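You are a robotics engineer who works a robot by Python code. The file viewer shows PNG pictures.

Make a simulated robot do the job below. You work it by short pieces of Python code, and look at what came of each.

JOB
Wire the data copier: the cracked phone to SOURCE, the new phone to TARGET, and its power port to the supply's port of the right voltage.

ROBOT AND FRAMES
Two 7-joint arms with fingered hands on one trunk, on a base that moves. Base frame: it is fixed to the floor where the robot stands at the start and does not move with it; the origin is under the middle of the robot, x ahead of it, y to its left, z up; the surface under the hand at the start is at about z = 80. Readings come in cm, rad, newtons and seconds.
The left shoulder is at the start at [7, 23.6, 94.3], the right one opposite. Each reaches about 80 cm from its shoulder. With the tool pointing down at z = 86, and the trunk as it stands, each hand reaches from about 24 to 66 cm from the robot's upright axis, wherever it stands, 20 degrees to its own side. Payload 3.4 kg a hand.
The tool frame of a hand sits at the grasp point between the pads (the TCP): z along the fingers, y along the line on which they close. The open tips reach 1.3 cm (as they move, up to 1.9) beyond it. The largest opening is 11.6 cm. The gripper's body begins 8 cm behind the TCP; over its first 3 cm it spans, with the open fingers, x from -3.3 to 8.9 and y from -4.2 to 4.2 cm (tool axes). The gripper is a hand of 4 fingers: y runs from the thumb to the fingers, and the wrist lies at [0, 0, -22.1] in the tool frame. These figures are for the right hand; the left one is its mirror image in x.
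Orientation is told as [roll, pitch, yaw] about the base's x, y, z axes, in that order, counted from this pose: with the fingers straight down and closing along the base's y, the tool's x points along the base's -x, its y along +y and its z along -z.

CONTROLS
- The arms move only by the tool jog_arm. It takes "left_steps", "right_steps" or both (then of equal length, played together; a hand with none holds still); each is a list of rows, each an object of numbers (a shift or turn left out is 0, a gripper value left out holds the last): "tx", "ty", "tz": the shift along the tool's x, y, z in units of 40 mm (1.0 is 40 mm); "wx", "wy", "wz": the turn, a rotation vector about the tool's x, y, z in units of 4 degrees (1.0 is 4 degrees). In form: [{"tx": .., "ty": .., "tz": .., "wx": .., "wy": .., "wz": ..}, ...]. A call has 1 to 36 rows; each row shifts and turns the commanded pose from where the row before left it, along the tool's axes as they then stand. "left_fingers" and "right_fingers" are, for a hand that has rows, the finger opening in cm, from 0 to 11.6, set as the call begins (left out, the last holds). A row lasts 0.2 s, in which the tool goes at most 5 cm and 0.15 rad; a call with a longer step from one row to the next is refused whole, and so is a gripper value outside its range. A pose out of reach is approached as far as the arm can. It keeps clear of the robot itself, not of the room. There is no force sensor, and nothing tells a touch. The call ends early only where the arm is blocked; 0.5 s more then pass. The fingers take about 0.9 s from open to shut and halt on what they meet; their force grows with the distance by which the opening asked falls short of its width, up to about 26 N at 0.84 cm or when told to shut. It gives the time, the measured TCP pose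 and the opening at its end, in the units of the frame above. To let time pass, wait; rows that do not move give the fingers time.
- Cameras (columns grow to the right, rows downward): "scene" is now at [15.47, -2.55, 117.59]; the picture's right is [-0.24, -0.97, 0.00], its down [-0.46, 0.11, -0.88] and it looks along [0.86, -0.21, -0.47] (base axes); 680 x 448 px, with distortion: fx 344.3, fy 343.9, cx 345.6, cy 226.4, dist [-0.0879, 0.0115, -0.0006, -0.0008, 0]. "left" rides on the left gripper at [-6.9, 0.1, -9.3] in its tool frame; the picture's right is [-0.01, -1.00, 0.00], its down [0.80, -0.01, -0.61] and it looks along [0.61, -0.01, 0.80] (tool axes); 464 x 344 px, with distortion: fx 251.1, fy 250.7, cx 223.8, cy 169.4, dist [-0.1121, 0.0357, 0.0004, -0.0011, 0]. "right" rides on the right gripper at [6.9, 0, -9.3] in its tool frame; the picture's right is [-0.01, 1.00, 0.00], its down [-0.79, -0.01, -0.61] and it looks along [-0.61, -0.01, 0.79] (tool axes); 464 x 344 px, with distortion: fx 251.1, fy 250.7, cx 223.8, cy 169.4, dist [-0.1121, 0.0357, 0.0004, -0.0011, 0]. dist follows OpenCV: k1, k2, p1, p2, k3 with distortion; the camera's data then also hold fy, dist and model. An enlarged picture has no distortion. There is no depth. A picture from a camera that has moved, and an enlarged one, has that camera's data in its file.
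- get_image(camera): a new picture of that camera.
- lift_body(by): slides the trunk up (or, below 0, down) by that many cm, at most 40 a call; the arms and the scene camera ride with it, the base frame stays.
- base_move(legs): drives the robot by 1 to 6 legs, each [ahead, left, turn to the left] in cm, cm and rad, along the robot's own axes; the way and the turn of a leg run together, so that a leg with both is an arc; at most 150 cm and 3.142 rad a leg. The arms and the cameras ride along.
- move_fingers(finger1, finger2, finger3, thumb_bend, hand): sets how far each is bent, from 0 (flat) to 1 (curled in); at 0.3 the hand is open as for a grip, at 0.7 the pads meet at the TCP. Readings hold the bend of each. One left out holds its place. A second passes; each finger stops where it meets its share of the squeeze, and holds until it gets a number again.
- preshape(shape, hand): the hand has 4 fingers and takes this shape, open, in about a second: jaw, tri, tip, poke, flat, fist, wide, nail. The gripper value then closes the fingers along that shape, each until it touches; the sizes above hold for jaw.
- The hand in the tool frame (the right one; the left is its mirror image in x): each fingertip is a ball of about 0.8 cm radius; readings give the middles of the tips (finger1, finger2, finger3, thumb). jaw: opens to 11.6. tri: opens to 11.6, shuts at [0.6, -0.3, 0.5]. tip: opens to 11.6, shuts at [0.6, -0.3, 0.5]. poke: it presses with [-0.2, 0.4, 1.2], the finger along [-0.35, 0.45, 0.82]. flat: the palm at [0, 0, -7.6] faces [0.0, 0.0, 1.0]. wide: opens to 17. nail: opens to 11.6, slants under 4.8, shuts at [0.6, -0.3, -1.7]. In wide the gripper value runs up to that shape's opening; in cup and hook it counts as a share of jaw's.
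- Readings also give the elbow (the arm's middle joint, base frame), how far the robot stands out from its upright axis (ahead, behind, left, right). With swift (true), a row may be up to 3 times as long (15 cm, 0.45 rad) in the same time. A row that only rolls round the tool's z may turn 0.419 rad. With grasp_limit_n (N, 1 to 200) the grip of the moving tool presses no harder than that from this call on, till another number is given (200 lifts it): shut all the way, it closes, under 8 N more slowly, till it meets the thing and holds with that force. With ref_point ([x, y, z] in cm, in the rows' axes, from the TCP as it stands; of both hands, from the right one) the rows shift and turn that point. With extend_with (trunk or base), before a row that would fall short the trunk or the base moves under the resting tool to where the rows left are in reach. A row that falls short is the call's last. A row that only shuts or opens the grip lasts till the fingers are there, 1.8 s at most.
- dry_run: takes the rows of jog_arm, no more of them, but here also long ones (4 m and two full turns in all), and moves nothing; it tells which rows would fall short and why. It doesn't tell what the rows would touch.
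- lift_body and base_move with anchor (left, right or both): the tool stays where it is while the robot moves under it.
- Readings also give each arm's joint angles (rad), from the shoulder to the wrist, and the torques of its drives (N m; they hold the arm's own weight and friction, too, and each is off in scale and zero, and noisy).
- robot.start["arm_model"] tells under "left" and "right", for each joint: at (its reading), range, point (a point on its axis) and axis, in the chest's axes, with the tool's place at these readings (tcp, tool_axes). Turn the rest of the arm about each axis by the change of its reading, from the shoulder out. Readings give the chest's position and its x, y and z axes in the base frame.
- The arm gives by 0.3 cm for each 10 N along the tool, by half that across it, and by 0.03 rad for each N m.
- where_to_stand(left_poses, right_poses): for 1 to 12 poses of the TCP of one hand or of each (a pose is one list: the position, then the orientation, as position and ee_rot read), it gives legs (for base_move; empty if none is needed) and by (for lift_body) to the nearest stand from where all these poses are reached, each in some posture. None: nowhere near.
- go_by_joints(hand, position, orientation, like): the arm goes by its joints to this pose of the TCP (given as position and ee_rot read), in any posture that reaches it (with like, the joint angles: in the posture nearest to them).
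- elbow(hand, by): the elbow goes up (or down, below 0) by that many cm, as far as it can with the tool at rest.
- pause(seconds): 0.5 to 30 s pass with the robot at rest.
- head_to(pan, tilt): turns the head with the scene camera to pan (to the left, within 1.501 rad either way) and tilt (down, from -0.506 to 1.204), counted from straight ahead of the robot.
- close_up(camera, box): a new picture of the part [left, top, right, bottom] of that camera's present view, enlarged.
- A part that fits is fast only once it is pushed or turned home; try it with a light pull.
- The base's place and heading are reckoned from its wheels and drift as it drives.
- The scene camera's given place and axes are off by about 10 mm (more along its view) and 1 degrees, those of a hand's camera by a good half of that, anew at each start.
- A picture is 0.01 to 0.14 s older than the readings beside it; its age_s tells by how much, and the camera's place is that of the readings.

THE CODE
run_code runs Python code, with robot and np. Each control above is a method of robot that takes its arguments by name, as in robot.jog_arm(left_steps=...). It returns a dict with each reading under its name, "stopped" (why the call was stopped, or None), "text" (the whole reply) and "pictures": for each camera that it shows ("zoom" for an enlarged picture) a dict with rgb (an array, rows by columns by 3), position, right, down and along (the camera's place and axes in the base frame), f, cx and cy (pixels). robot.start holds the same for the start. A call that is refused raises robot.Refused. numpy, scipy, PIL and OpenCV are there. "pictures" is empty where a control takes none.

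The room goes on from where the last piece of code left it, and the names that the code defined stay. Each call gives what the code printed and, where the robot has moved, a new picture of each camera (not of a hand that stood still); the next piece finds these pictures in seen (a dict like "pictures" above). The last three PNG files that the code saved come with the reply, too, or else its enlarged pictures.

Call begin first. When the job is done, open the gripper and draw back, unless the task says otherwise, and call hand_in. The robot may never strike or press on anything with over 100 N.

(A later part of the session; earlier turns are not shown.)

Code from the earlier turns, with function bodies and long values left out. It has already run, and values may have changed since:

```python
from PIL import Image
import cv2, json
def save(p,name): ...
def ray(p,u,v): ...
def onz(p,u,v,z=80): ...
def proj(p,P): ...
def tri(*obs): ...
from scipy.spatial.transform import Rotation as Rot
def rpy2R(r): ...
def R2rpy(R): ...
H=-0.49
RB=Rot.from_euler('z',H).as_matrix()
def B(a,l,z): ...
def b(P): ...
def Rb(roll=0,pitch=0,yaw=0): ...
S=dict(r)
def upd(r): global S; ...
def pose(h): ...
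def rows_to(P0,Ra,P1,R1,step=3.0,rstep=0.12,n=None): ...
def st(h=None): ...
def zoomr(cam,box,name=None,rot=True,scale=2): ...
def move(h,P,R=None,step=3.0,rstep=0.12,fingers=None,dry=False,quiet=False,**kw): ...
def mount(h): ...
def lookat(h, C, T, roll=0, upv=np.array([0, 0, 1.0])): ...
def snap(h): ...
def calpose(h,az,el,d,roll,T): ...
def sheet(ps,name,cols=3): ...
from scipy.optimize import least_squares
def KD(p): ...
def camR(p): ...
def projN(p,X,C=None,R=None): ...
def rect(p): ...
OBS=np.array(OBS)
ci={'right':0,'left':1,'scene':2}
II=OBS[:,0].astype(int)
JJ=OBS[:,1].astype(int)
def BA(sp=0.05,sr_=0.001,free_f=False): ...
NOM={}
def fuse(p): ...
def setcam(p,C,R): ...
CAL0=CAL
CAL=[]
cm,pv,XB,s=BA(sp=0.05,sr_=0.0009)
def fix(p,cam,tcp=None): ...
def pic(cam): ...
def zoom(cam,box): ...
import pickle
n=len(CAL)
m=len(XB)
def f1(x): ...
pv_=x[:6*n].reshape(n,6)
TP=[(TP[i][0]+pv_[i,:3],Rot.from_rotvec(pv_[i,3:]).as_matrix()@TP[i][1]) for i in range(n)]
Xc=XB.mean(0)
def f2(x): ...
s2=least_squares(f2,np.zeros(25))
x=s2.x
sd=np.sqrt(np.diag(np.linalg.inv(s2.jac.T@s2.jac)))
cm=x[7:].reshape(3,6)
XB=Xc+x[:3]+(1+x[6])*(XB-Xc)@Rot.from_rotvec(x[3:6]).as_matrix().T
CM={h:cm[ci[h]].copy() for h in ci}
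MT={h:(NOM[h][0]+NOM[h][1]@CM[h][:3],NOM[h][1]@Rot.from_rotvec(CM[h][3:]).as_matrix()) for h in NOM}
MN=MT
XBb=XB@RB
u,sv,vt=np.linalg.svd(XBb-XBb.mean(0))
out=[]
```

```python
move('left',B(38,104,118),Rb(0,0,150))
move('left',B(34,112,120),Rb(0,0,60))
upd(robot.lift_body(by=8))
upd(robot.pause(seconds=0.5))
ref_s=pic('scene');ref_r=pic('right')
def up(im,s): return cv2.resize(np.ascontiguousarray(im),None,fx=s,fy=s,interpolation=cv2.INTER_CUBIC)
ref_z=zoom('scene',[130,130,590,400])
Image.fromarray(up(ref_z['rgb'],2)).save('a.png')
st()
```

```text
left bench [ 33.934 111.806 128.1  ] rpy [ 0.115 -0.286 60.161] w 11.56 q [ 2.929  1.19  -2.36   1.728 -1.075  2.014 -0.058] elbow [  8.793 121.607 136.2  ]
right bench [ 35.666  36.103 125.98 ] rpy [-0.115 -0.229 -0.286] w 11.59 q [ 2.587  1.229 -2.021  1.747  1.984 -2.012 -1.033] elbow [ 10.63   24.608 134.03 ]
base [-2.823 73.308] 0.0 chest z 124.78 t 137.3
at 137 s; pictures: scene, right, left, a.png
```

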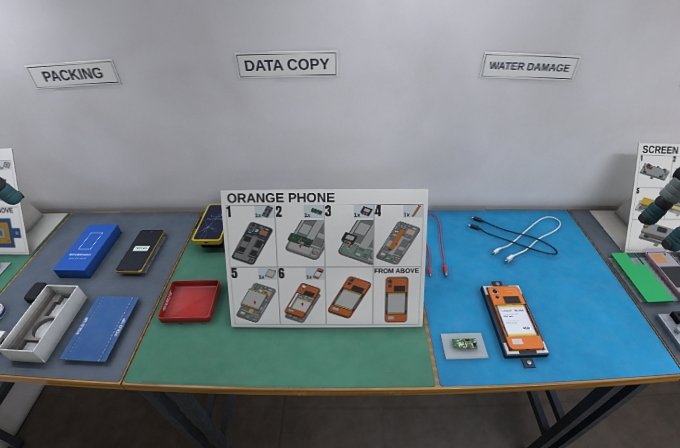

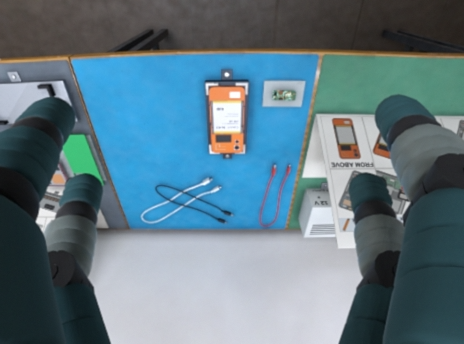

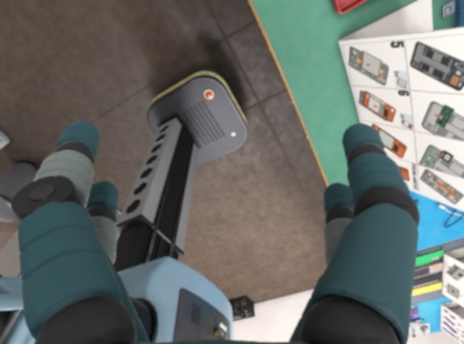

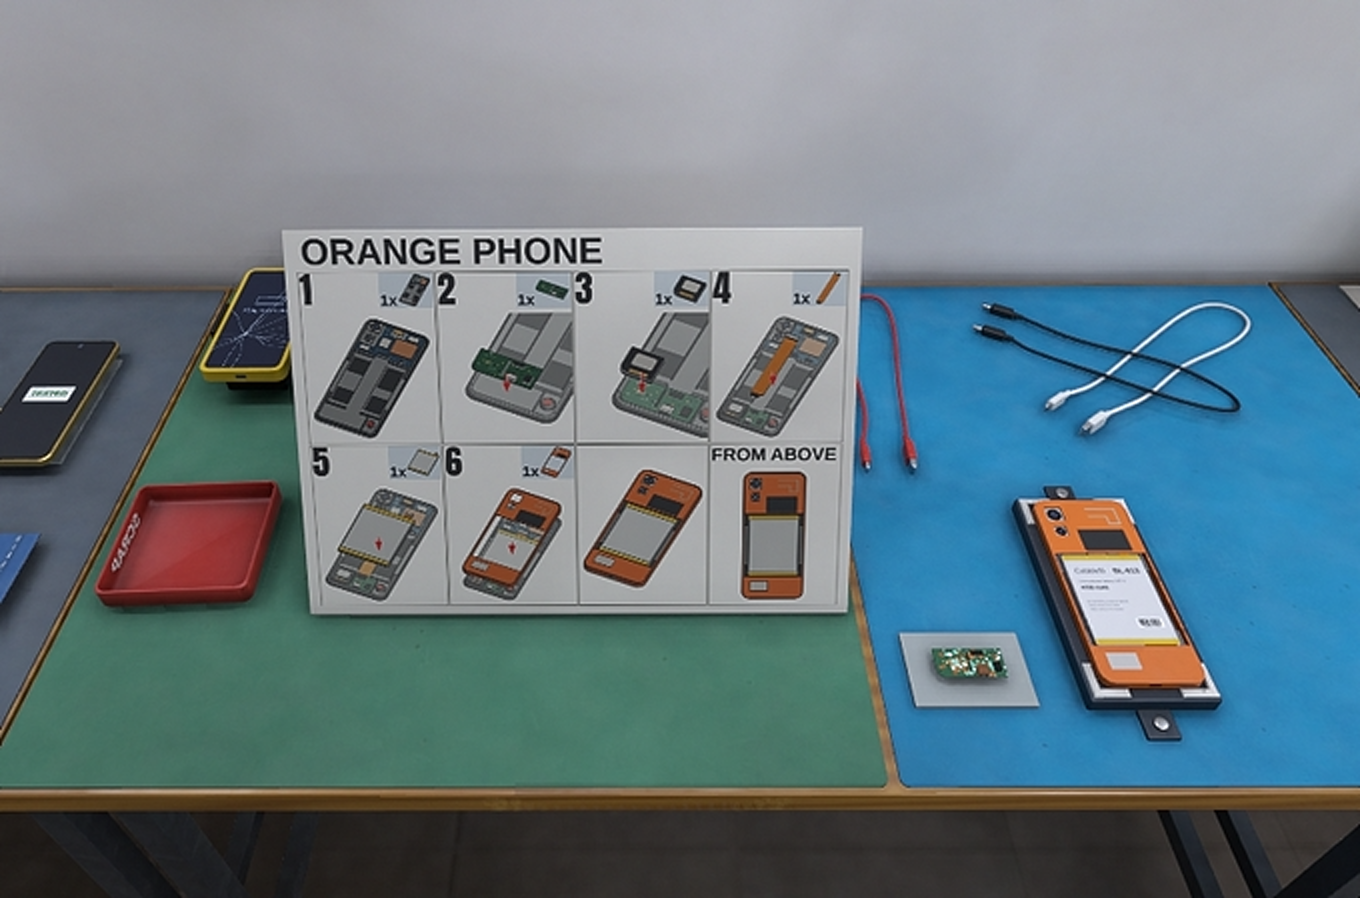

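```python
def onplane(p,u,v,P0,nrm):
    o,d=ray(p,u,v);return o+d*((P0-o)@nrm)/(d@nrm)
nb=RB@np.array([-0.866,0,0.5]);Pb=XB.mean(0)
h2=lambda x:(x+.5)/2-.5
BC={}
for n_,(u,v) in dict(TL=(282,231),TR=(863,229),BL=(310,612),BR=(847,611)).items():
    BC[n_]=b(onplane(ref_z,h2(u),h2(v),Pb,nb));print(n_,BC[n_])
X,e=tri((ref_z,h2(1161),h2(722)),(ref_r,226.6,73.5));print('front screw',b(X),e)
X,e=tri((ref_z,h2(1062),h2(492)),(ref_r,227,156));print('back screw',b(X),e)
for n_,(u,v) in dict(edge1=(100,793),edge2=(890,793),edge3=(1300,792),backedge=(1000,283),trayBR=(282,490),trayFR=(250,600),trayFL=(97,600)).items():
    print(n_,b(onz(ref_z,h2(u),h2(v),80)))
print('legs',[b(onz(ref_r,u,v,0)) for u,v in [(166,30),(152,30),(383,31)]])
upd(robot.base_move(legs=[[-10,0,0],[0,0,2.9]]))
upd(robot.head_to(pan=0.5,tilt=0.5))
sheet([pic('scene')],'a.png',1)
upd(robot.head_to(pan=0.9,tilt=0.4))
st()
```

```text
TL [ 69.44   98.77  106.434]
TR [ 69.404  56.738 106.372]
BL [54.53  98.827 80.609]
BR [54.527 56.793 80.604]
front screw [45.329 36.229 80.835] [0.08, 0.08]
back screw [66.258 36.132 80.655] [0.01, 0.01]
edge1 [ 40.9   109.771  80.   ]
edge2 [40.876 56.081 80.   ]
edge3 [40.929 28.47  80.   ]
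backedge [96.624 32.635 80.   ]
trayBR [ 67.304 104.784  80.   ]
trayFR [ 56.026 104.173  80.   ]
trayFL [ 56.056 116.491  80.   ]
legs [array([46.62 ,  6.972,  0.   ]), array([46.365,  0.111,  0.   ]), array([ 46.481, 113.725,   0.   ])]
left bench [-54.34   38.813 128.09 ] rpy [   0.286   -0.286 -125.822] w 11.56 q [ 2.929  1.19  -2.36   1.726 -1.075  2.014 -0.058] elbow [-29.863  26.538 136.16 ]
right bench [-48.098 114.292 126.02 ] rpy [ -0.115  -0.286 173.835] w 11.59 q [ 2.587  1.229 -2.021  1.747  1.984 -2.012 -1.035] elbow [-21.964 122.984 134.1  ]
base [-13.229  73.333] 3.034 chest z 124.77 t 147.8
at 148 s; pictures: scene, right, left, a.png
```

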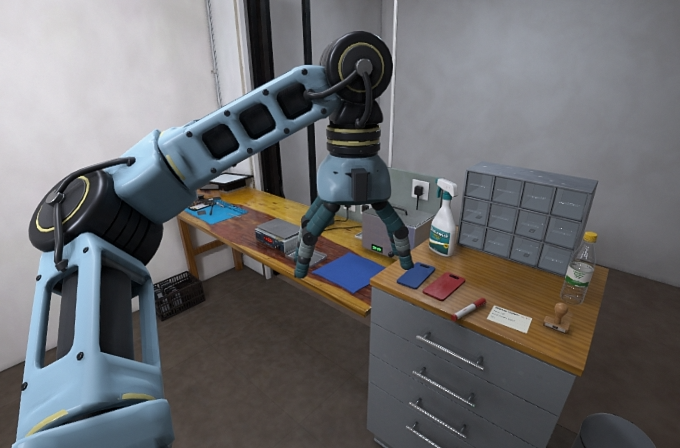

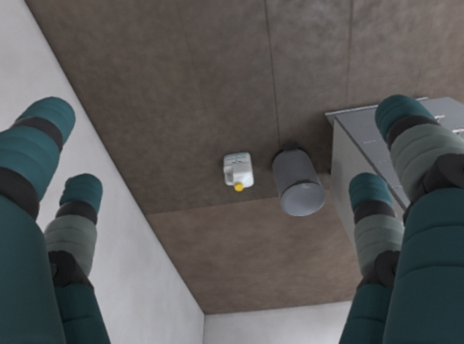

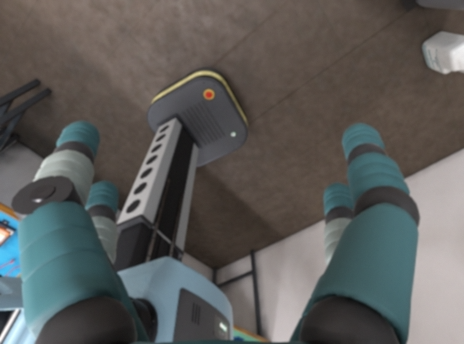

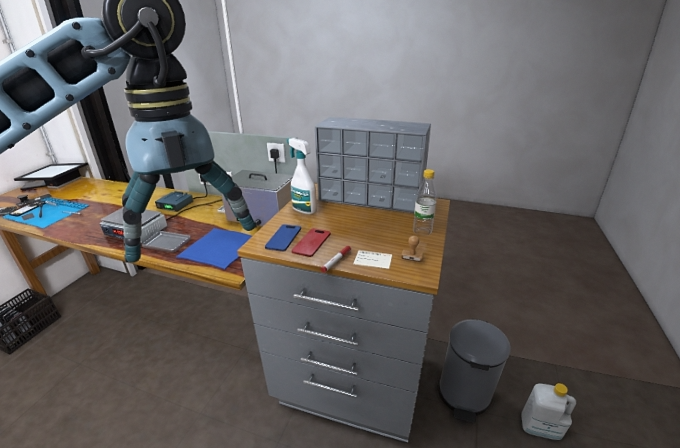

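```python
OB=np.zeros(3)
def B(a,l,z): return RB@np.array([a,l,z],float)+OB
def b(P): return RB.T@(np.array(P,float)-OB)
def basepose():
    x=S['robot x, y, heading'];return b([x[0],x[1],0])[:2],x[2]-H
def goto(a,l,th=0):
    (ca,cl),cth=basepose()
    d=Rot.from_euler('z',-cth).apply([a-ca,l-cl,0])
    r=upd(robot.base_move(legs=[[float(d[0]),float(d[1]),0]]+([[0,0,float(th-cth)]] if abs(th-cth)>0.01 else [])))
    if r['stopped']: print('STOPPED',r['stopped'])
    print('base',basepose())
upd(robot.base_move(legs=[[0,0,-2.9]]))
print(basepose())
goto(8,78)
upd(robot.head_to(pan=0,tilt=0.75));upd(robot.pause(seconds=0.5))
def sift_match(p,q,maskp=None):
    s=cv2.SIFT_create(contrastThreshold=0.02)
    k0,d0=s.detectAndCompute(cv2.cvtColor(p['rgb'],cv2.COLOR_RGB2GRAY),maskp);k1,d1=s.detectAndCompute(cv2.cvtColor(q['rgb'],cv2.COLOR_RGB2GRAY),None)
    m=[a for a,b_ in cv2.BFMatcher().knnMatch(d0,d1,k=2) if a.distance<0.75*b_.distance]
    return np.array([k0[a.queryIdx].pt for a in m]),np.array([k1[a.trainIdx].pt for a in m])
# board model: reference features on the board's plane, in bench coordinates of the start
mk=np.zeros(ref_z['rgb'].shape[:2],np.uint8);mk[120:300,158:420]=255
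def board_pose(p):
    A,Q=sift_match(ref_z,p,mk)
    X=np.array([RB0.T@onplane(ref_z,u,v,Pb,nb) for u,v in A])
    c=np.array([62,77.8,80.])
    def f(x): 
        Y=(X-c)@Rot.from_rotvec(x[3:]).as_matrix().T+c+x[:3]
        return (projN(p,Y@RB.T+OB)-Q).ravel()
    K,d=KD(p)
    ok,rv,tv,inl=cv2.solvePnPRansac(X,Q,K,d,reprojectionError=2.0,flags=cv2.SOLVEPNP_SQPNP)
    X=X[inl[:,0]];Q=Q[inl[:,0]]
    s=least_squares(f,np.zeros(6),loss='soft_l1',f_scale=0.5)
    print('board shift',s.x[:3],'turn deg',np.degrees(s.x[3:]),'n',len(X),'rms',np.sqrt(np.mean(s.fun**2)).round(2))
    return s.x
RB0=RB.copy()
z=zoom('scene',[130,130,590,400]);x=board_pose(z)
st()
```

```text
(array([-13.487,  73.456]), 0.02799999999999997)
base (array([ 9.593, 77.697]), -0.0050000000000000044)
board shift [ 0.365  0.885 -0.011] turn deg [ 0.033 -0.085  0.668] n 219 rms 0.32
left bench [ 46.648 116.4   128.07 ] rpy [ 0.344 -0.344 60.046] w 11.56 q [ 2.929  1.19  -2.36   1.728 -1.075  2.014 -0.058] elbow [ 21.046 126.024 136.   ]
right bench [ 48.201  40.523 125.97 ] rpy [-0.229 -0.344 -0.401] w 11.59 q [ 2.587  1.229 -2.021  1.747  1.984 -2.012 -1.033] elbow [ 23.271  29.062 133.97 ]
base [ 9.593 77.697] -0.005 chest z 124.84 t 160.0
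at 160 s; pictures: scene, right, left, 189_zoom.png
```

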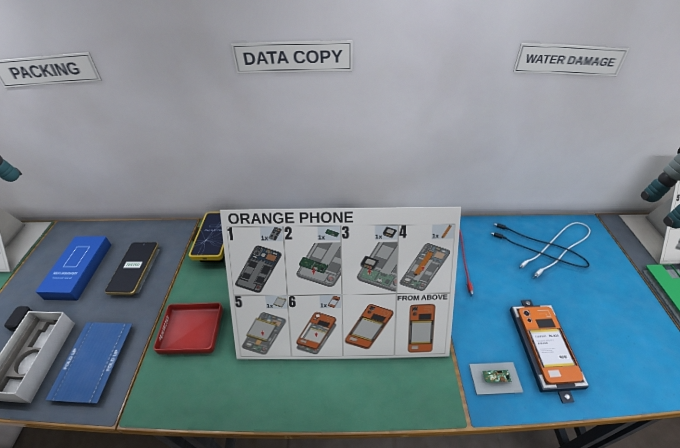

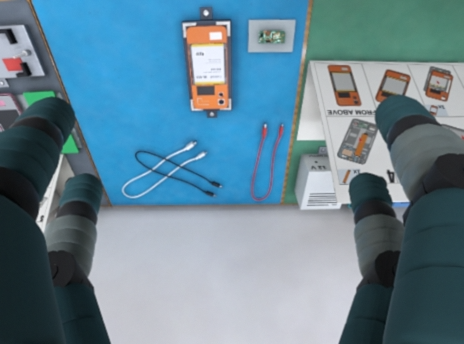

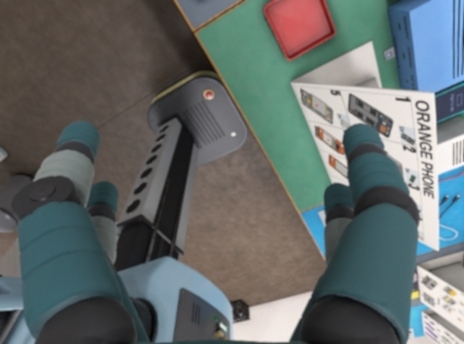

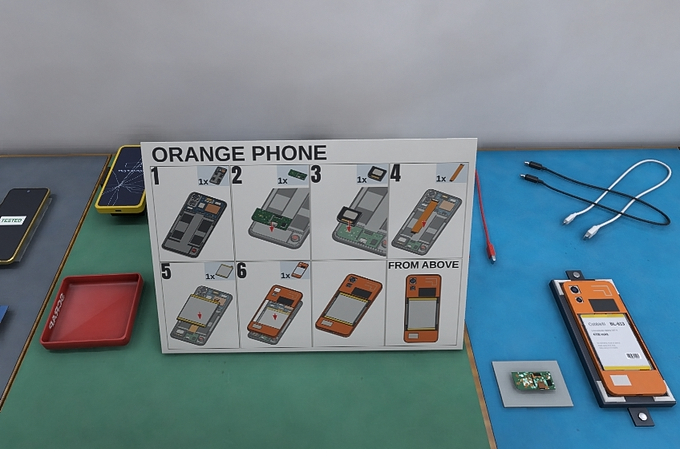

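```python
def rebase(t,th,c):
    global RB,OB,H
    Rz=Rot.from_euler('z',th).as_matrix();c=np.array(c,float);t=np.array([t[0],t[1],0])
    OB=OB+RB@(c+t-Rz@c);RB=RB@Rz;H=H+th
rebase(x[:2],x[5],[62,77.8,80])
goto(16,78)
upd(robot.pause(seconds=0.5))
z=zoom('scene',[130,150,590,448]);x=board_pose(z);rebase(x[:2],x[5],[62,77.8,80])
def sideR(h,phi):
    s,c=np.sin(np.radians(phi)),np.cos(np.radians(phi))
    if h=='right': zt=np.array([-.5*s,c,-.866*s]);xt=np.array([-.5*c,-s,-.866*c])
    else: zt=np.array([-.5*s,-c,-.866*s]);xt=-np.array([-.5*c,s,-.866*c])
    zt/=np.linalg.norm(zt);xt/=np.linalg.norm(xt)
    return RB@np.array([xt,np.cross(zt,xt),zt]).T
def path_rows(h,wps,step=3.0,rstep=0.12,n=None):
    P0,Ra=pose(h);rows=[]
    for P,R in wps:
        if R is None: R=Ra
        rows+=rows_to(P0,Ra,np.array(P,float),R,step,rstep,n);P0,Ra=np.array(P,float),R
    return rows
def dry(h,wps,n=6):
    r=robot.dry_run(**{h+'_steps':path_rows(h,wps,n=n)});t=r['text'].split('\n')[0];print(h,t);return t.startswith('every')
for phi in [25,35]:
  for h,le,sg in [('right',56.8,1),('left',98.8,-1)]:
    R=sideR(h,phi);Pg=B(63.4,le+sg*2.5,95.5)
    print(phi,np.degrees(R2rpy(RB.T@R)))
    dry(h,[(Pg-9*R[:,2]+[0,0,8],R),(Pg-7*R[:,2],R),(Pg,R),(Pg+RB@[-14,0,1],R)])
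st()
```

```text
base (array([15.873, 78.107]), np.float64(-0.0026663602512820295))
board shift [ 0.104 -0.035 -0.013] turn deg [ 0.038 -0.085  0.04 ] n 224 rms 0.34
25 [ 53.797 -51.71   43.002]
right every row is in reach
25 [ 53.797  51.71  136.998]
left every row is in reach
35 [ 45.189 -45.186  54.47 ]
right every row is in reach
35 [ 45.189  45.186 125.53 ]
left every row is in reach
left bench [ 53.018 116.766 128.12 ] rpy [ 0.286 -0.344 60.255] w 11.56 q [ 2.929  1.19  -2.36   1.728 -1.075  2.014 -0.058] elbow [ 27.643 126.242 135.94 ]
right bench [ 54.741  40.976 126.01 ] rpy [-0.115 -0.344 -0.25 ] w 11.59 q [ 2.587  1.23  -2.021  1.749  1.984 -2.014 -1.033] elbow [ 29.665  29.381 134.   ]
base [15.761 78.17 ] -0.003 chest z 124.66 t 162.3
at 162 s; pictures: scene, right, left, 193_zoom.png
```

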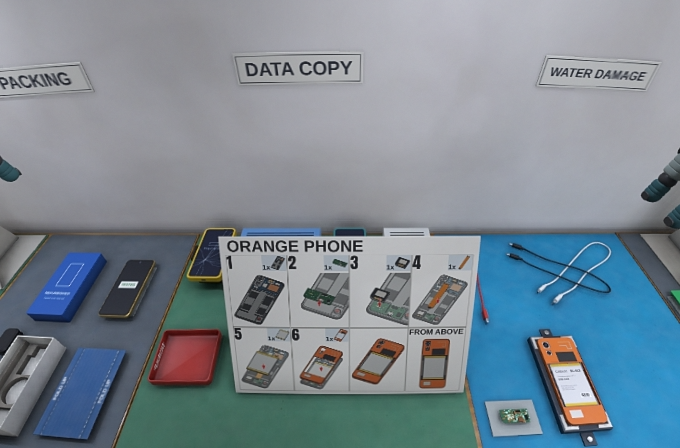

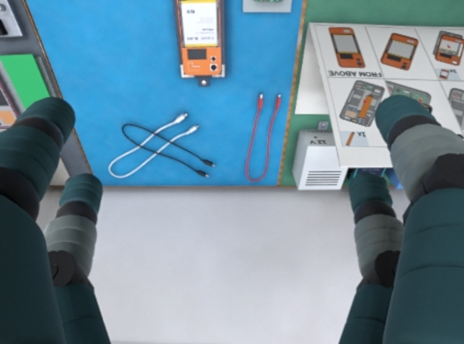

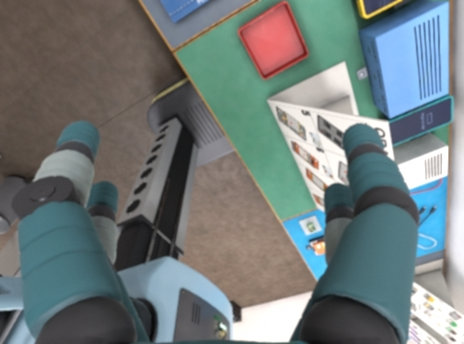

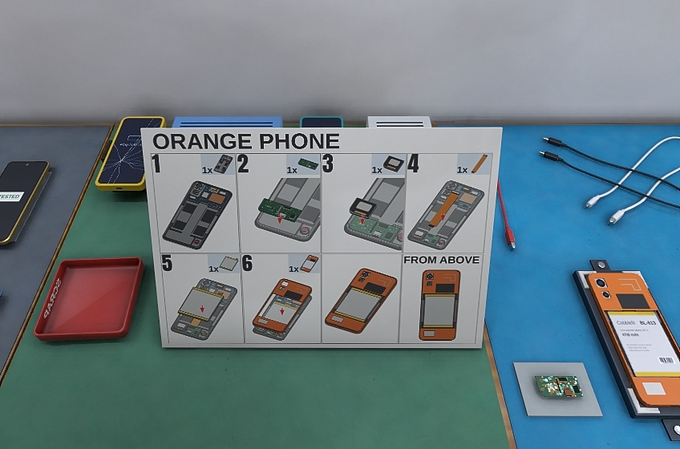

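```python
GR={}
for h,le,sg in [('right',56.8,1),('left',98.8,-1)]:
    R=sideR(h,30);Pg=B(63.4,le+sg*2.5,95.5);GR[h]=(Pg,R)
    move(h,Pg-9*R[:,2]+[0,0,10],R,fingers=4.5)
    move(h,Pg-7*R[:,2],R)
st()
```

```text
left bench [ 65.041 102.327  98.53 ] rpy [ 49.217  48.816 131.072] w 4.4 q [ 1.511  0.831 -2.124  0.958 -0.157  1.539  0.037] elbow [ 43.028 120.468 122.01 ]
right bench [65.224 52.876 98.34 ] rpy [ 48.816 -48.358  49.54 ] w 4.48 q [ 1.115  0.852 -1.319  0.901  2.464 -1.674 -2.901] elbow [ 41.275  35.818 116.54 ]
base [15.77  78.174] -0.003 chest z 124.76 t 172.3
at 172 s; pictures: scene, right, left
```

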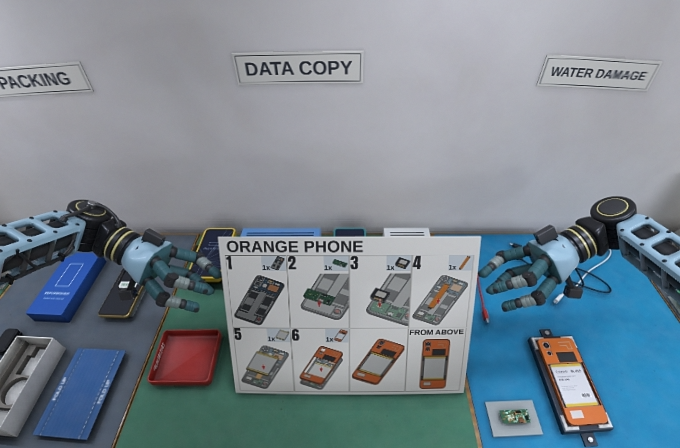

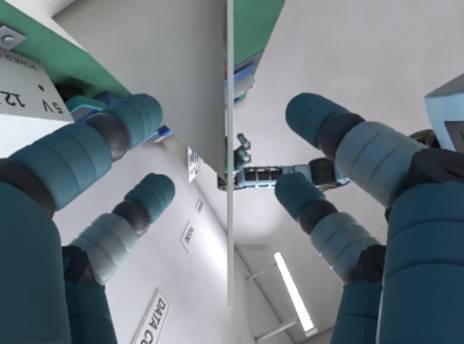

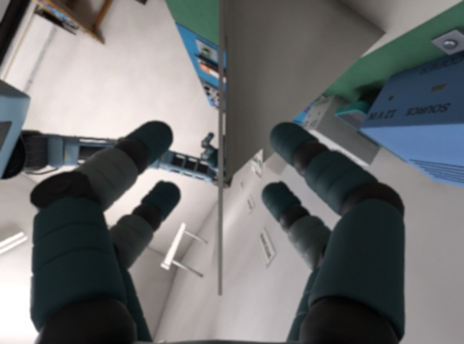

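```python
def move2(tg,step=2.0,fingers=None,dryrun=False,n=None,**kw):
    if n is None:
        n=max(len(rows_to(*pose(h),np.array(tg[h][0],float),tg[h][1],step)) for h in tg)
    a={h+'_steps':rows_to(*pose(h),np.array(tg[h][0],float),tg[h][1],n=n) for h in tg}
    if dryrun: print(robot.dry_run(**a)['text'].split('\n')[0]);return
    if fingers is not None:
        for h in tg: a[h+'_fingers']=fingers
    r=upd(robot.jog_arm(**a,**kw))
    if r['stopped']: print('STOPPED',r['stopped'])
    return r
def grip(hs,w,n=6,**kw):
    if isinstance(hs,str): hs=[hs]
    a={}
    for h in hs: a[h+'_steps']=[{'tx':0}]*n;a[h+'_fingers']=w
    r=upd(robot.jog_arm(**a,**kw))
    for h in hs: print(h,'width',r[h+'_gripper_width'],r[h+'_fingertips'],r[h+'_bend'])
    return r
move2(GR,step=1.5)
grip(['left','right'],0)
tq0={h:np.array(S[h+'_joint torques']) for h in GR}
st()
z=zoom('scene',[130,150,590,448]);x=board_pose(z)
move2({h:(GR[h][0]+[0,0,0.6],GR[h][1]) for h in GR},step=0.3)
z=zoom('scene',[130,150,590,448]);x=board_pose(z)
st()
for h in GR: print(np.array(S[h+'_joint torques'])-tq0[h])
```

```text
left width 0.0 [[-1.91, 0.54, 0.46], [1.91, 0.71, 0.51], [1.87, -0.63, 0.47], [-1.84, -0.52, 0.31]] [0.71, 0.71, 0.71, 0.72]
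right width 0.0 [[1.87, 0.8, 0.35], [-1.89, 0.71, 0.33], [-1.87, -0.43, 0.32], [1.9, -0.49, 0.37]] [0.7, 0.7, 0.72, 0.7]
left bench [63.351 96.261 95.58 ] rpy [ 48.816  48.415 130.786] w 0.0 q [ 1.501  0.813 -2.152  1.157 -0.143  1.316  0.044] elbow [ 43.409 120.147 121.76 ]
right bench [63.338 59.456 95.5  ] rpy [ 49.274 -48.816  48.853] w 0.0 q [ 0.927  0.85  -1.159  1.147  2.363 -1.485 -2.798] elbow [ 39.417  35.971 113.64 ]
base [15.761 78.17 ] -0.003 chest z 124.79 t 176.4
board shift [ 0.025 -0.003 -0.038] turn deg [ 0.03  -0.05  -0.283] n 211 rms 0.35
board shift [0.075 0.013 0.5  ] turn deg [-0.215  0.122 -0.11 ] n 202 rms 0.33
left bench [63.489 96.276 95.91 ] rpy [ 48.816  48.415 130.9  ] w 0.0 q [ 1.513  0.824 -2.152  1.169 -0.147  1.318  0.052] elbow [ 43.07  120.411 121.95 ]
right bench [63.543 59.495 96.07 ] rpy [ 48.816 -48.472  49.426] w 0.0 q [ 0.937  0.855 -1.157  1.161  2.356 -1.487 -2.777] elbow [ 39.472  35.538 114.04 ]
base [15.77  78.174] -0.003 chest z 124.79 t 177.6
[ 0.71  0.57  0.02 -0.15 -0.19  0.04 -0.01]
[ 0.13  0.08  0.4  -0.13  0.03  0.19  0.03]
at 178 s; pictures: scene, right, left, 206_zoom.png, 208_zoom.png
```

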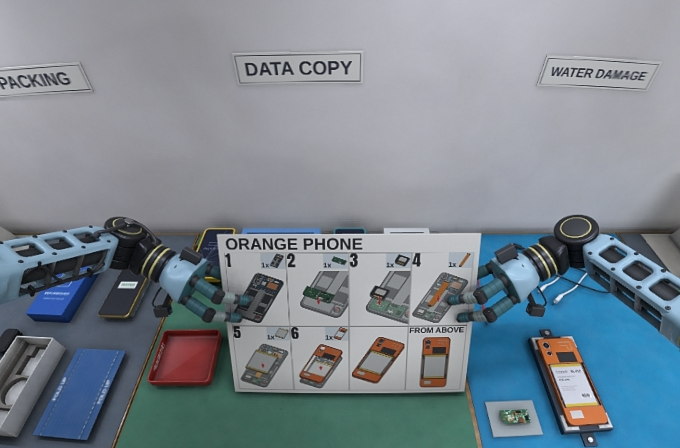

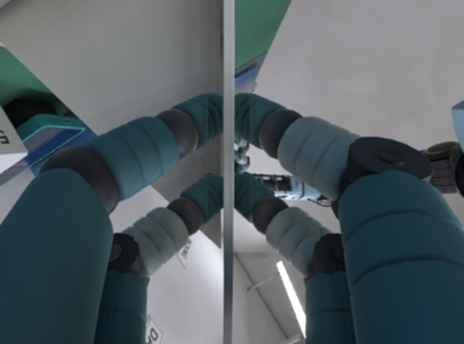

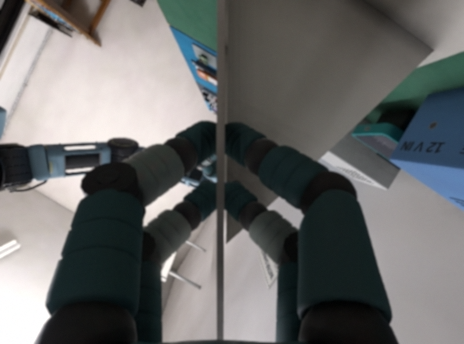

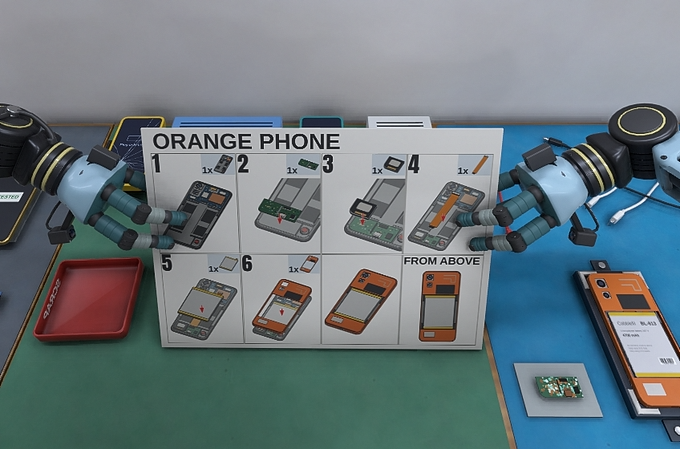

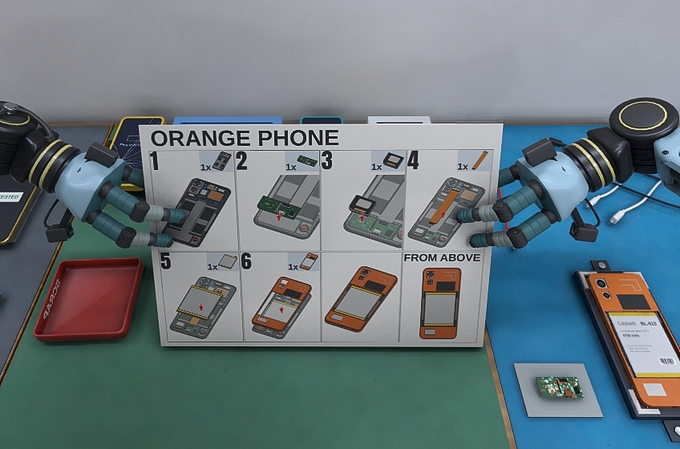

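```python
SH=RB@np.array([-15,0,0])
move2({h:(GR[h][0]+SH+[0,0,1.0],GR[h][1]) for h in GR},step=1.0)
z=zoom('scene',[100,200,620,448]);x=board_pose(z)
move2({h:(GR[h][0]+SH+[0,0,0.0],GR[h][1]) for h in GR},step=0.3)
st()
grip(['left','right'],4.5)
move2({h:(GR[h][0]+SH-7*GR[h][1][:,2],GR[h][1]) for h in GR},step=1.5)
upd(robot.head_to(pan=0,tilt=0.9));upd(robot.pause(seconds=0.5))
x=board_pose(pic('scene'))
st()
```

```text
board shift [-15.052  -0.024   1.054] turn deg [-0.008  0.142 -0.069] n 159 rms 0.33
left bench [48.269 96.291 95.56 ] rpy [ 48.988  48.644 130.843] w 0.0 q [ 1.506  1.333 -2.138  1.878 -0.456  1.052  0.133] elbow [ 31.709 127.784 122.77 ]
right bench [48.243 59.468 95.57 ] rpy [ 49.332 -48.873  48.91 ] w 0.0 q [ 0.611  1.347 -1.136  1.864  2.466 -1.166 -2.854] elbow [ 28.765  28.465 118.57 ]
base [15.761 78.17 ] -0.003 chest z 124.75 t 182.5
left width 4.59 [[-1.95, 2.95, 0.36], [1.87, 3.01, 0.46], [1.86, -3.05, 0.4], [-1.89, -3.19, 0.4]] [0.55, 0.55, 0.54, 0.54]
right width 4.43 [[1.92, 3.03, 0.57], [-1.93, 2.95, 0.44], [-1.92, -2.96, 0.56], [1.91, -3.09, 0.46]] [0.55, 0.55, 0.55, 0.54]
board shift [-15.135   0.045  -0.007] turn deg [ 0.075 -0.114 -0.147] n 148 rms 0.38
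left bench [ 50.331 102.054  98.42 ] rpy [ 49.733  48.644 131.072] w 4.59 q [ 1.553  1.391 -2.08   1.733 -0.452  1.29   0.14 ] elbow [ 30.292 128.345 123.38 ]
right bench [50.192 53.158 98.74 ] rpy [ 49.79  -48.472  48.796] w 4.46 q [ 0.653  1.405 -1.066  1.719  2.531 -1.389 -2.883] elbow [ 27.792  28.017 120.04 ]
base [15.761 78.17 ] -0.003 chest z 124.75 t 187.9
at 188 s; pictures: scene, right, left, 211_zoom.png
```

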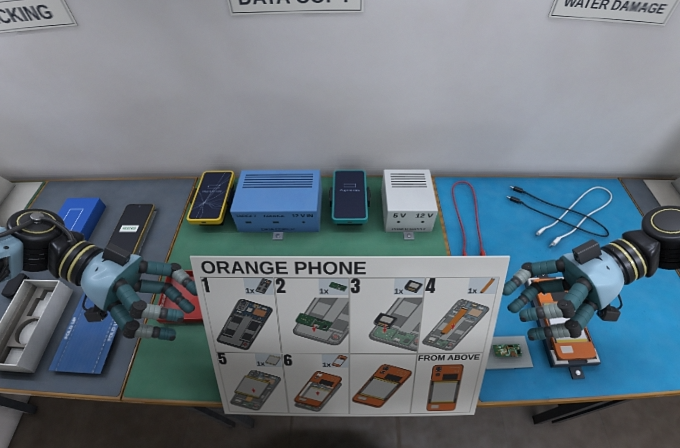

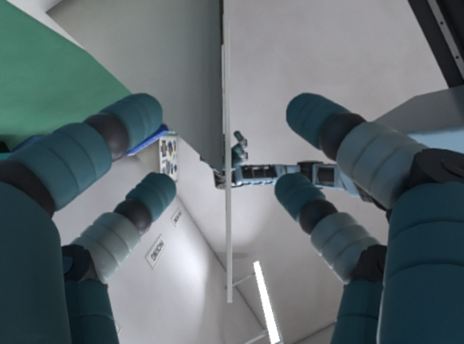

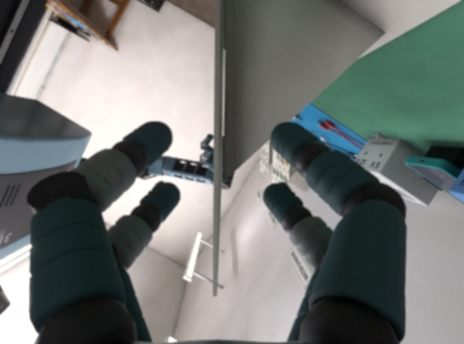

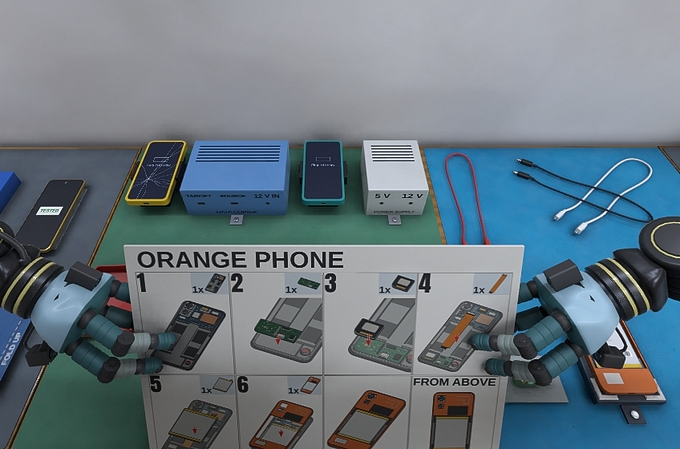

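```python
move2({h:(GR[h][0]+SH-10*GR[h][1][:,2]+[0,0,16],GR[h][1]) for h in GR},step=3)
move('left',B(48,116,120),Rb(0,0,120))
move('right',B(56,44,120),Rb(0,0,0))
upd(robot.lift_body(by=5))
goto(24,82)
st()
dry('right',[(B(72,66,116),Rb()),(B(72,66,94),Rb()),(B(72,80,94),Rb()),(B(72,92,94),Rb())])
```

```text
base (array([24.25 , 82.023]), np.float64(-0.004357357112689253))
left bench [ 56.199 119.888 125.27 ] rpy [ -0.229  -0.057 119.957] w 4.59 q [ 0.473  2.138 -0.127  2.101 -0.937  1.634  0.901] elbow [ 27.189 128.923 143.92 ]
right bench [ 64.086  47.221 125.02 ] rpy [ 0.172 -0.172 -0.135] w 4.46 q [-0.045  2.321  0.202  1.874  2.323 -1.459 -1.211] elbow [ 34.694  38.785 148.67 ]
base [24.25  82.023] -0.004 chest z 129.65 t 202.8
right right hand would fall short: row 10, 11, 12, 13, 14, 15, 16, 17, 18, 19, 20, 21, 22, 23, 24 (row 10: joint 1, 2 at its end (1 is at the shoulder); short by 1.3 cm and 0.0 rad; another posture of the arm reaches the last pose; with extend_with the robot looks for a place from which the rows are in reach)
at 203 s; pictures: scene, right, left
```

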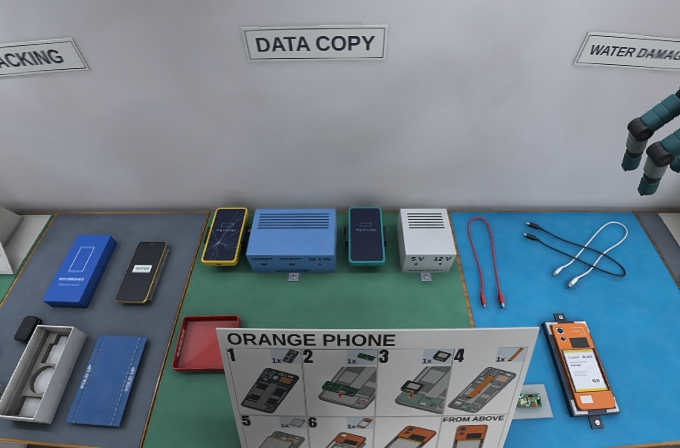

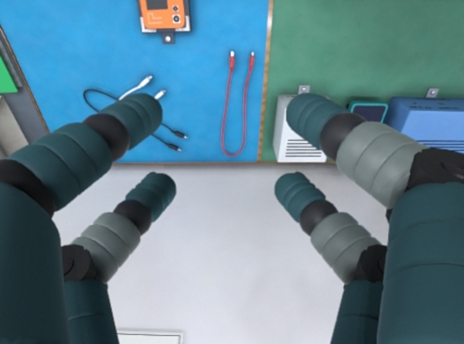

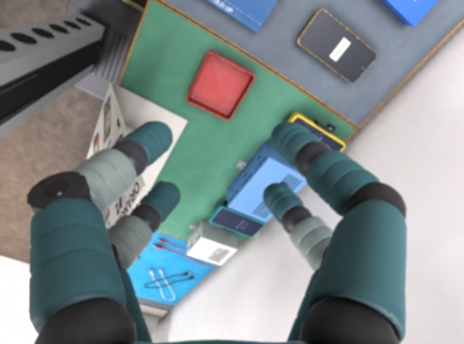

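```python
def gbj(h,P,R,like):
    r=upd(robot.go_by_joints(hand=h,position=[float(x) for x in P],orientation=[float(x) for x in R2rpy(R)],like=like))
    if r['stopped']: print('STOPPED',r['stopped'])
    st(h)
gbj('right',B(70,50,122),Rb(),[2.1,0.7,-2.1,1.4,2.1,-1.75,-1.0])
gbj('left',B(66,118,122),Rb(0,0,150),[2.2,0.8,-2.1,1.5,-1.0,1.73,1.74])
dry('right',[(B(72,66,116),Rb()),(B(72,66,94),Rb()),(B(72,80,94),Rb()),(B(72,92,94),Rb())])
```

```text
right bench [ 70.183  50.083 122.02 ] rpy [0.229 0.    0.037] w 4.46 q [ 2.262  1.079 -1.984  1.714  1.911 -1.728 -0.977] elbow [ 43.644  35.592 138.24 ]
base [24.258 82.028] -0.004 chest z 129.69 t 206.4
left bench [ 66.065 118.036 122.1  ] rpy [  0.172  -0.286 150.037] w 4.59 q [ 2.409  1.271 -2.072  1.841 -1.264  1.806  1.597] elbow [ 39.28  131.038 136.41 ]
base [24.258 82.028] -0.004 chest z 129.44 t 209.7
right every row is in reach
at 210 s; pictures: scene, right, left
```

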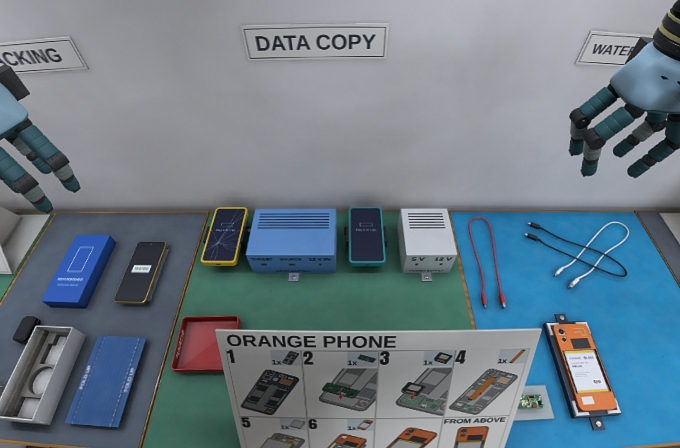

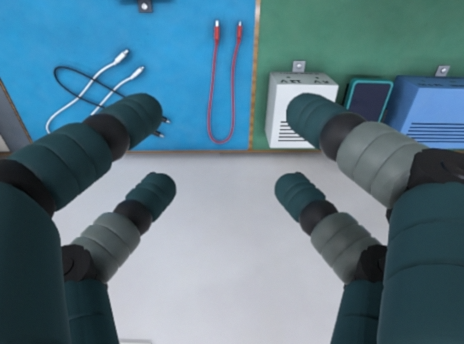

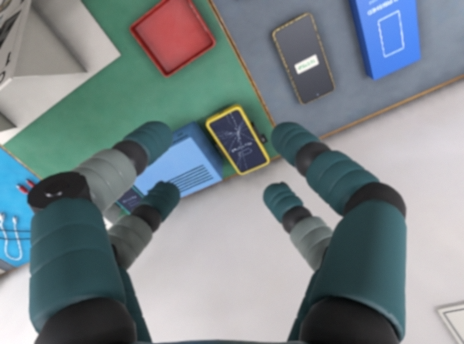

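```python
def clear(h):
    P,R=pose(h);W=b(P-22.1*R[:,2]);E=b(S[h+'_elbow'])
    pts=[W+(E-W)*t for t in np.linspace(0,1,20)]+[b(P-k*R[:,2]) for k in range(6,22,2)]
    return round(min(np.linalg.norm([p[0]-54.3,max(0,56.8-p[1],p[1]-98.8),p[2]-106.4]) for p in pts),1)
def zat(cam,P,half=39,p=None):
    if p is None: p=pic(cam)
    u,v=projN(p,P)[0];Wd,Ht=(680,448) if cam=='scene' else (464,344)
    hv=half*Ht/Wd
    u=np.clip(u,half,Wd-half);v=np.clip(v,hv,Ht-hv)
    return zoom(cam,[u-half,v-hv,u+half,v+hv])
def flip(p): return p['rgb'][::-1,::-1]
move('right',B(72,66,116),Rb(),fingers=11.6)
move('right',B(72,66,96),Rb());print(clear('right'))
SV={}
for l in [66,78,90]:
    move('right',B(71,l,86),Rb(),step=2);upd(robot.pause(seconds=0.5));print(clear('right'))
    SV[l]=pic('right')
sheet([up(flip(SV[l]),1.4) for l in SV],'a.png',3)
st('right')
```

```text
17.8
13.8
14.2
12.5
right bench [70.895 89.975 86.14 ] rpy [-0.057 -0.115 -0.02 ] w 11.58 q [ 1.311 -0.195 -2.     0.887  1.602 -1.117 -0.442] elbow [ 56.096  66.269 121.75 ]
base [24.258 82.028] -0.004 chest z 129.6 t 221.2
at 221 s; pictures: scene, right, a.png
```

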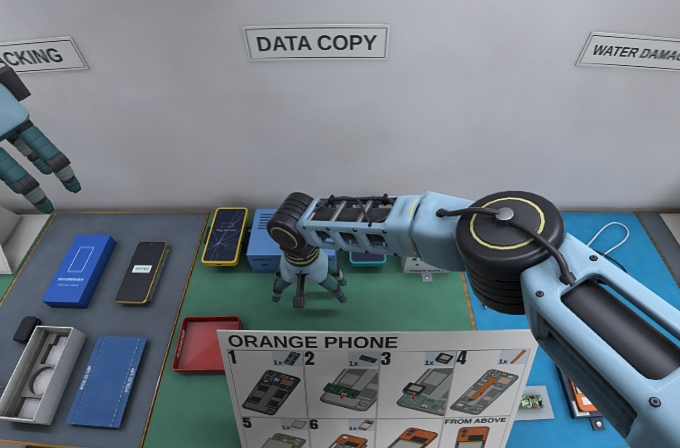

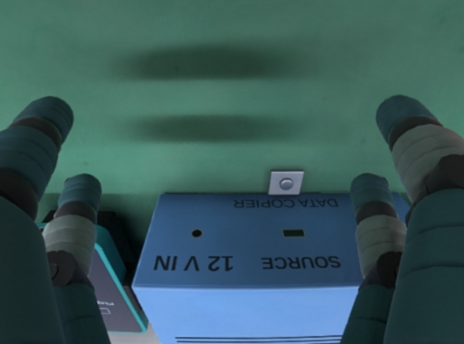

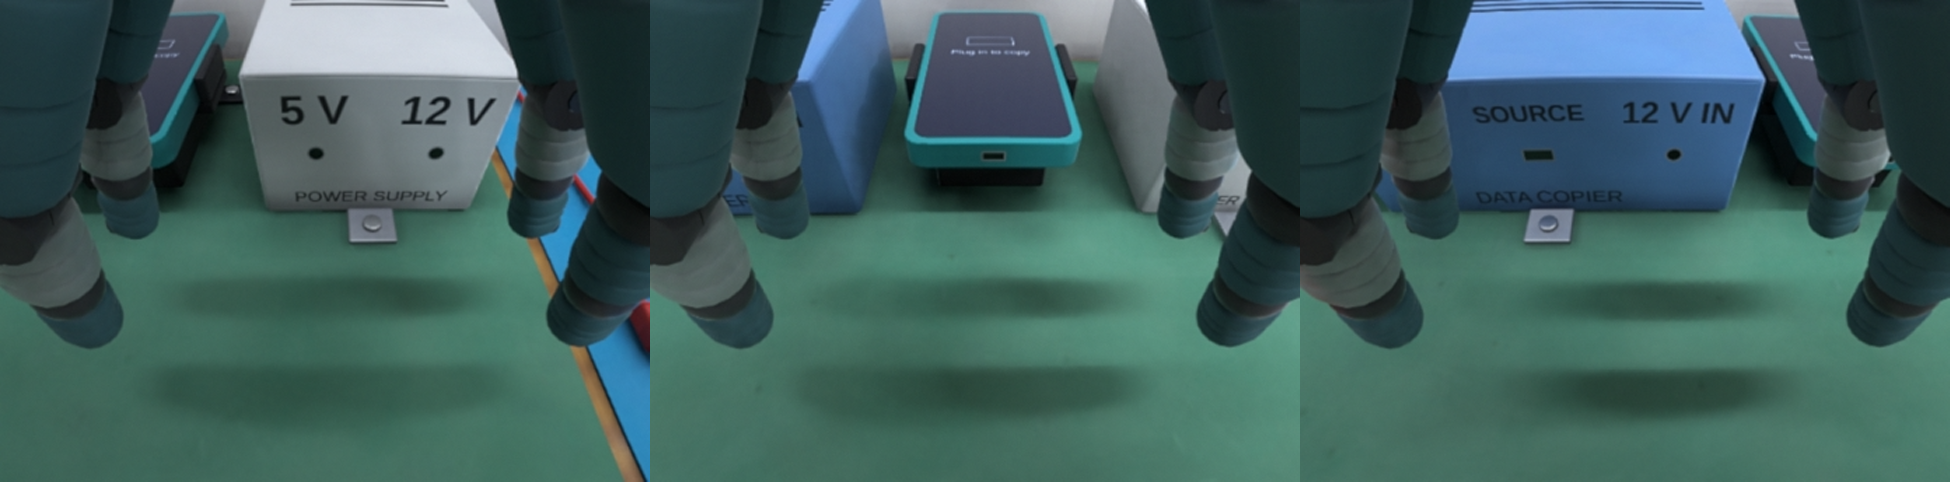

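```python
def ona(p,u,v,a): return onplane(p,u,v,B(a,0,0),RB[:,0])
pS=SV[90]
print(b(ona(pS,293,233,80.5)),b(ona(pS,197,233,80.5)))
zs=[zoom('right',[293-39,233-29,293+39,233+29]),zoom('right',[197-39,233-29,197+39,233+29])]
upd(robot.head_to(pan=0,tilt=0.8))
move('right',B(70,82,84),Rb(0,-10,0),step=2);upd(robot.pause(seconds=0.5));print(clear('right'))
pT=pic('right')
zs+=[zat('right',B(80.5,77.9,83.4),p=pT),zat('right',B(80.5,88.3,83.4),p=pT)]
sheet([up(flip(z),1.5) for z in zs],'a.png',2)
```

```text
[80.5   94.987 82.052] [80.5   87.68  81.997]
10.8
at 224 s; pictures: scene, right, a.png
```

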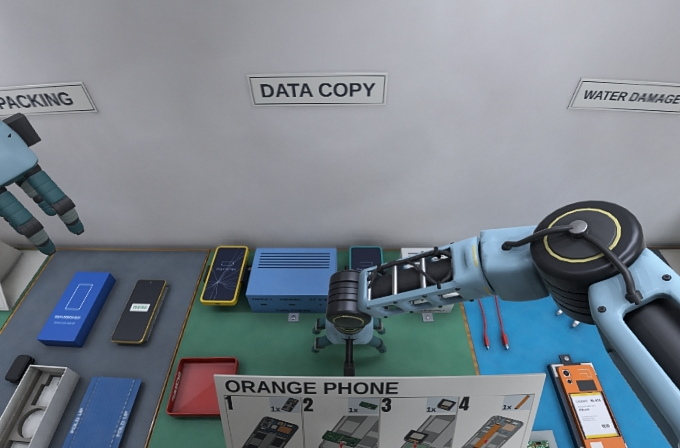

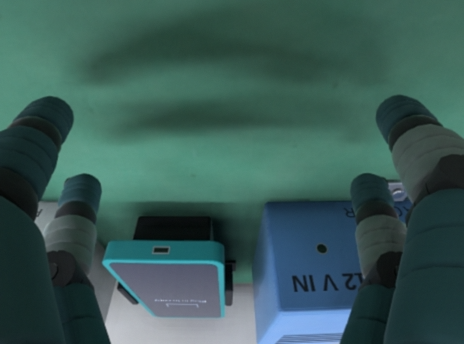

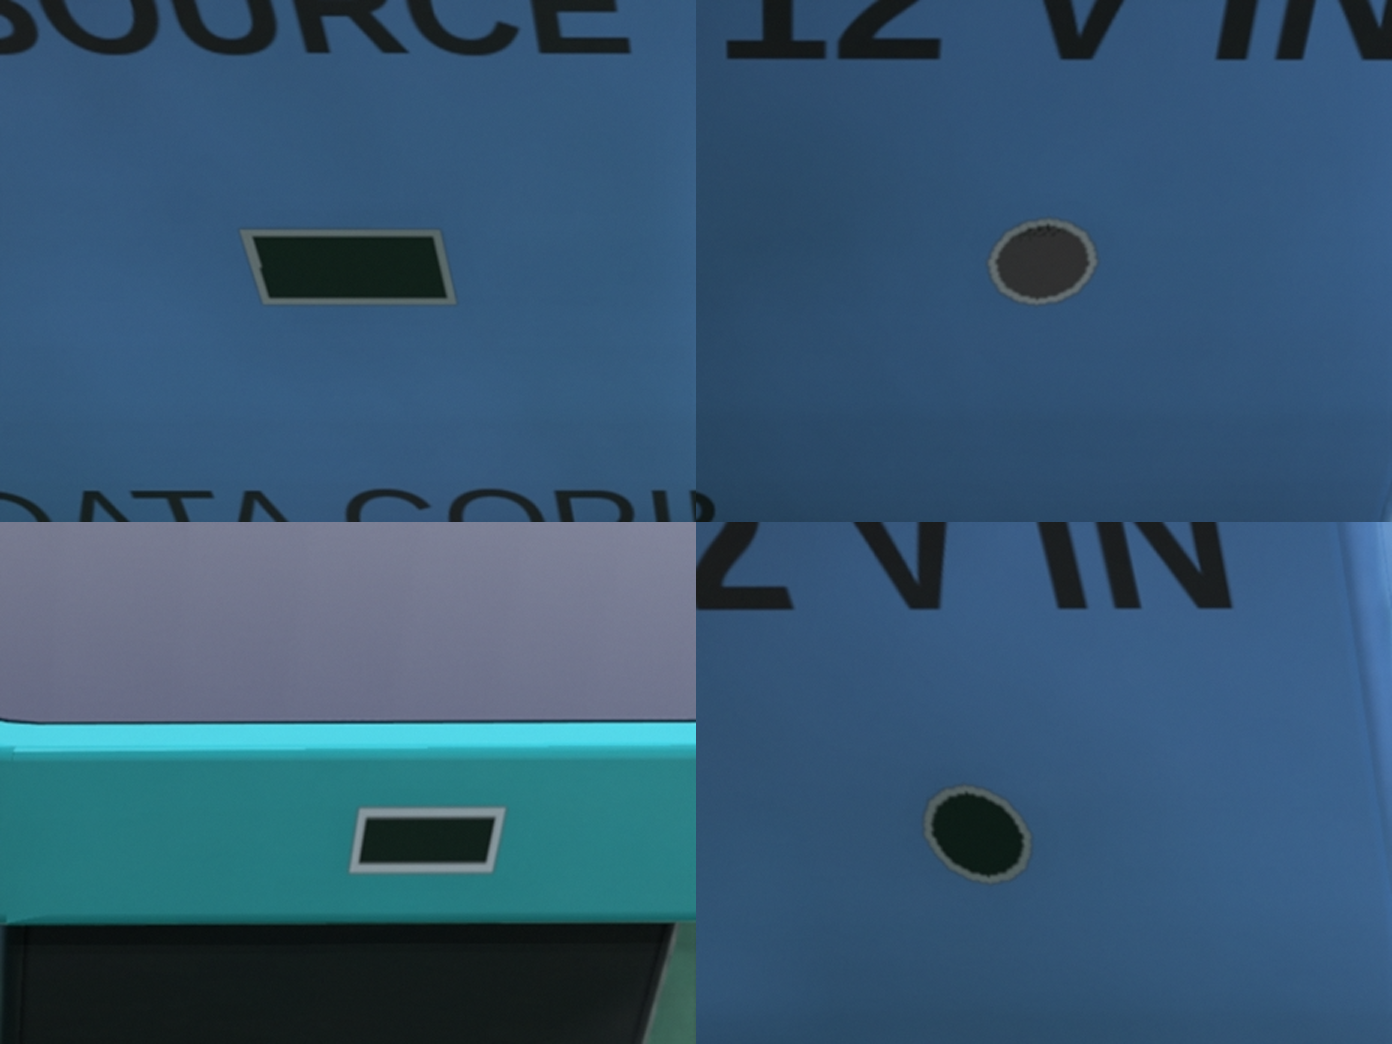

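```python
def blob(z,P=None,size=0.3,show=None,maxd=120):
    g=cv2.GaussianBlur(z['rgb'].astype(np.float32).max(2),(0,0),1.0)
    u,v=(projN(z,P)[0] if P is not None else (232,172))
    dist=np.linalg.norm(P-z['position']) if P is not None else 17
    exp=size*(z['f']/dist)**2
    best=None
    for th in range(20,140,4):
        n,lab,stt,cen=cv2.connectedComponentsWithStats((g<th).astype(np.uint8))
        for k in range(1,n):
            x,y,w,h,a=stt[k]
            if a<0.3*exp or a>2.0*exp or x==0 or y==0 or x+w>=g.shape[1] or y+h>=g.shape[0]: continue
            d=np.hypot(cen[k][0]-u,cen[k][1]-v)
            if d>maxd: continue
            m=(lab==k).astype(np.uint8)
            cn=cv2.findContours(m,cv2.RETR_EXTERNAL,cv2.CHAIN_APPROX_NONE)[0][0]
            sol=a/max(1,cv2.contourArea(cv2.convexHull(cn)))
            if sol<0.95: continue
            gm=np.hypot(*np.gradient(g))[cn[:,0,1],cn[:,0,0]].mean()
            sc=gm
            if best is None or sc>best[0]: best=(sc,cen[k],cn)
    if best is None: return None
    z['cn']=best[2][:,0]
    return best[1]
PSZ=dict(v12=0.25,teal=0.3,in12=0.25,src=0.6,tgt=0.6,crk=0.3)
PG=dict(v12=(79,61.2,83.2),teal=(79,77.3,83.2),in12=(79,87.8,83.2),src=(79,94.6,83.2),tgt=(79,101.4,83.2),crk=(79,112,83.2))
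PO={k:[] for k in PG}
for k,z in [('src',zs[0]),('in12',zs[1]),('teal',zs[2]),('in12',zs[3])]:
    c=blob(z,B(*PG[k]),PSZ[k]);print(k,c);PO[k].append((z,*c))
X,e=tri(*PO['in12']);print(b(X),e)
```

```text
src [229.889 169.532]
in12 [232.485 172.934]
teal [178.775 135.303]
in12 [275.824 139.038]
[77.947 88.031 84.125] [0.05, 0.05]
at 224 s; pictures: none, as the robot has not moved
```

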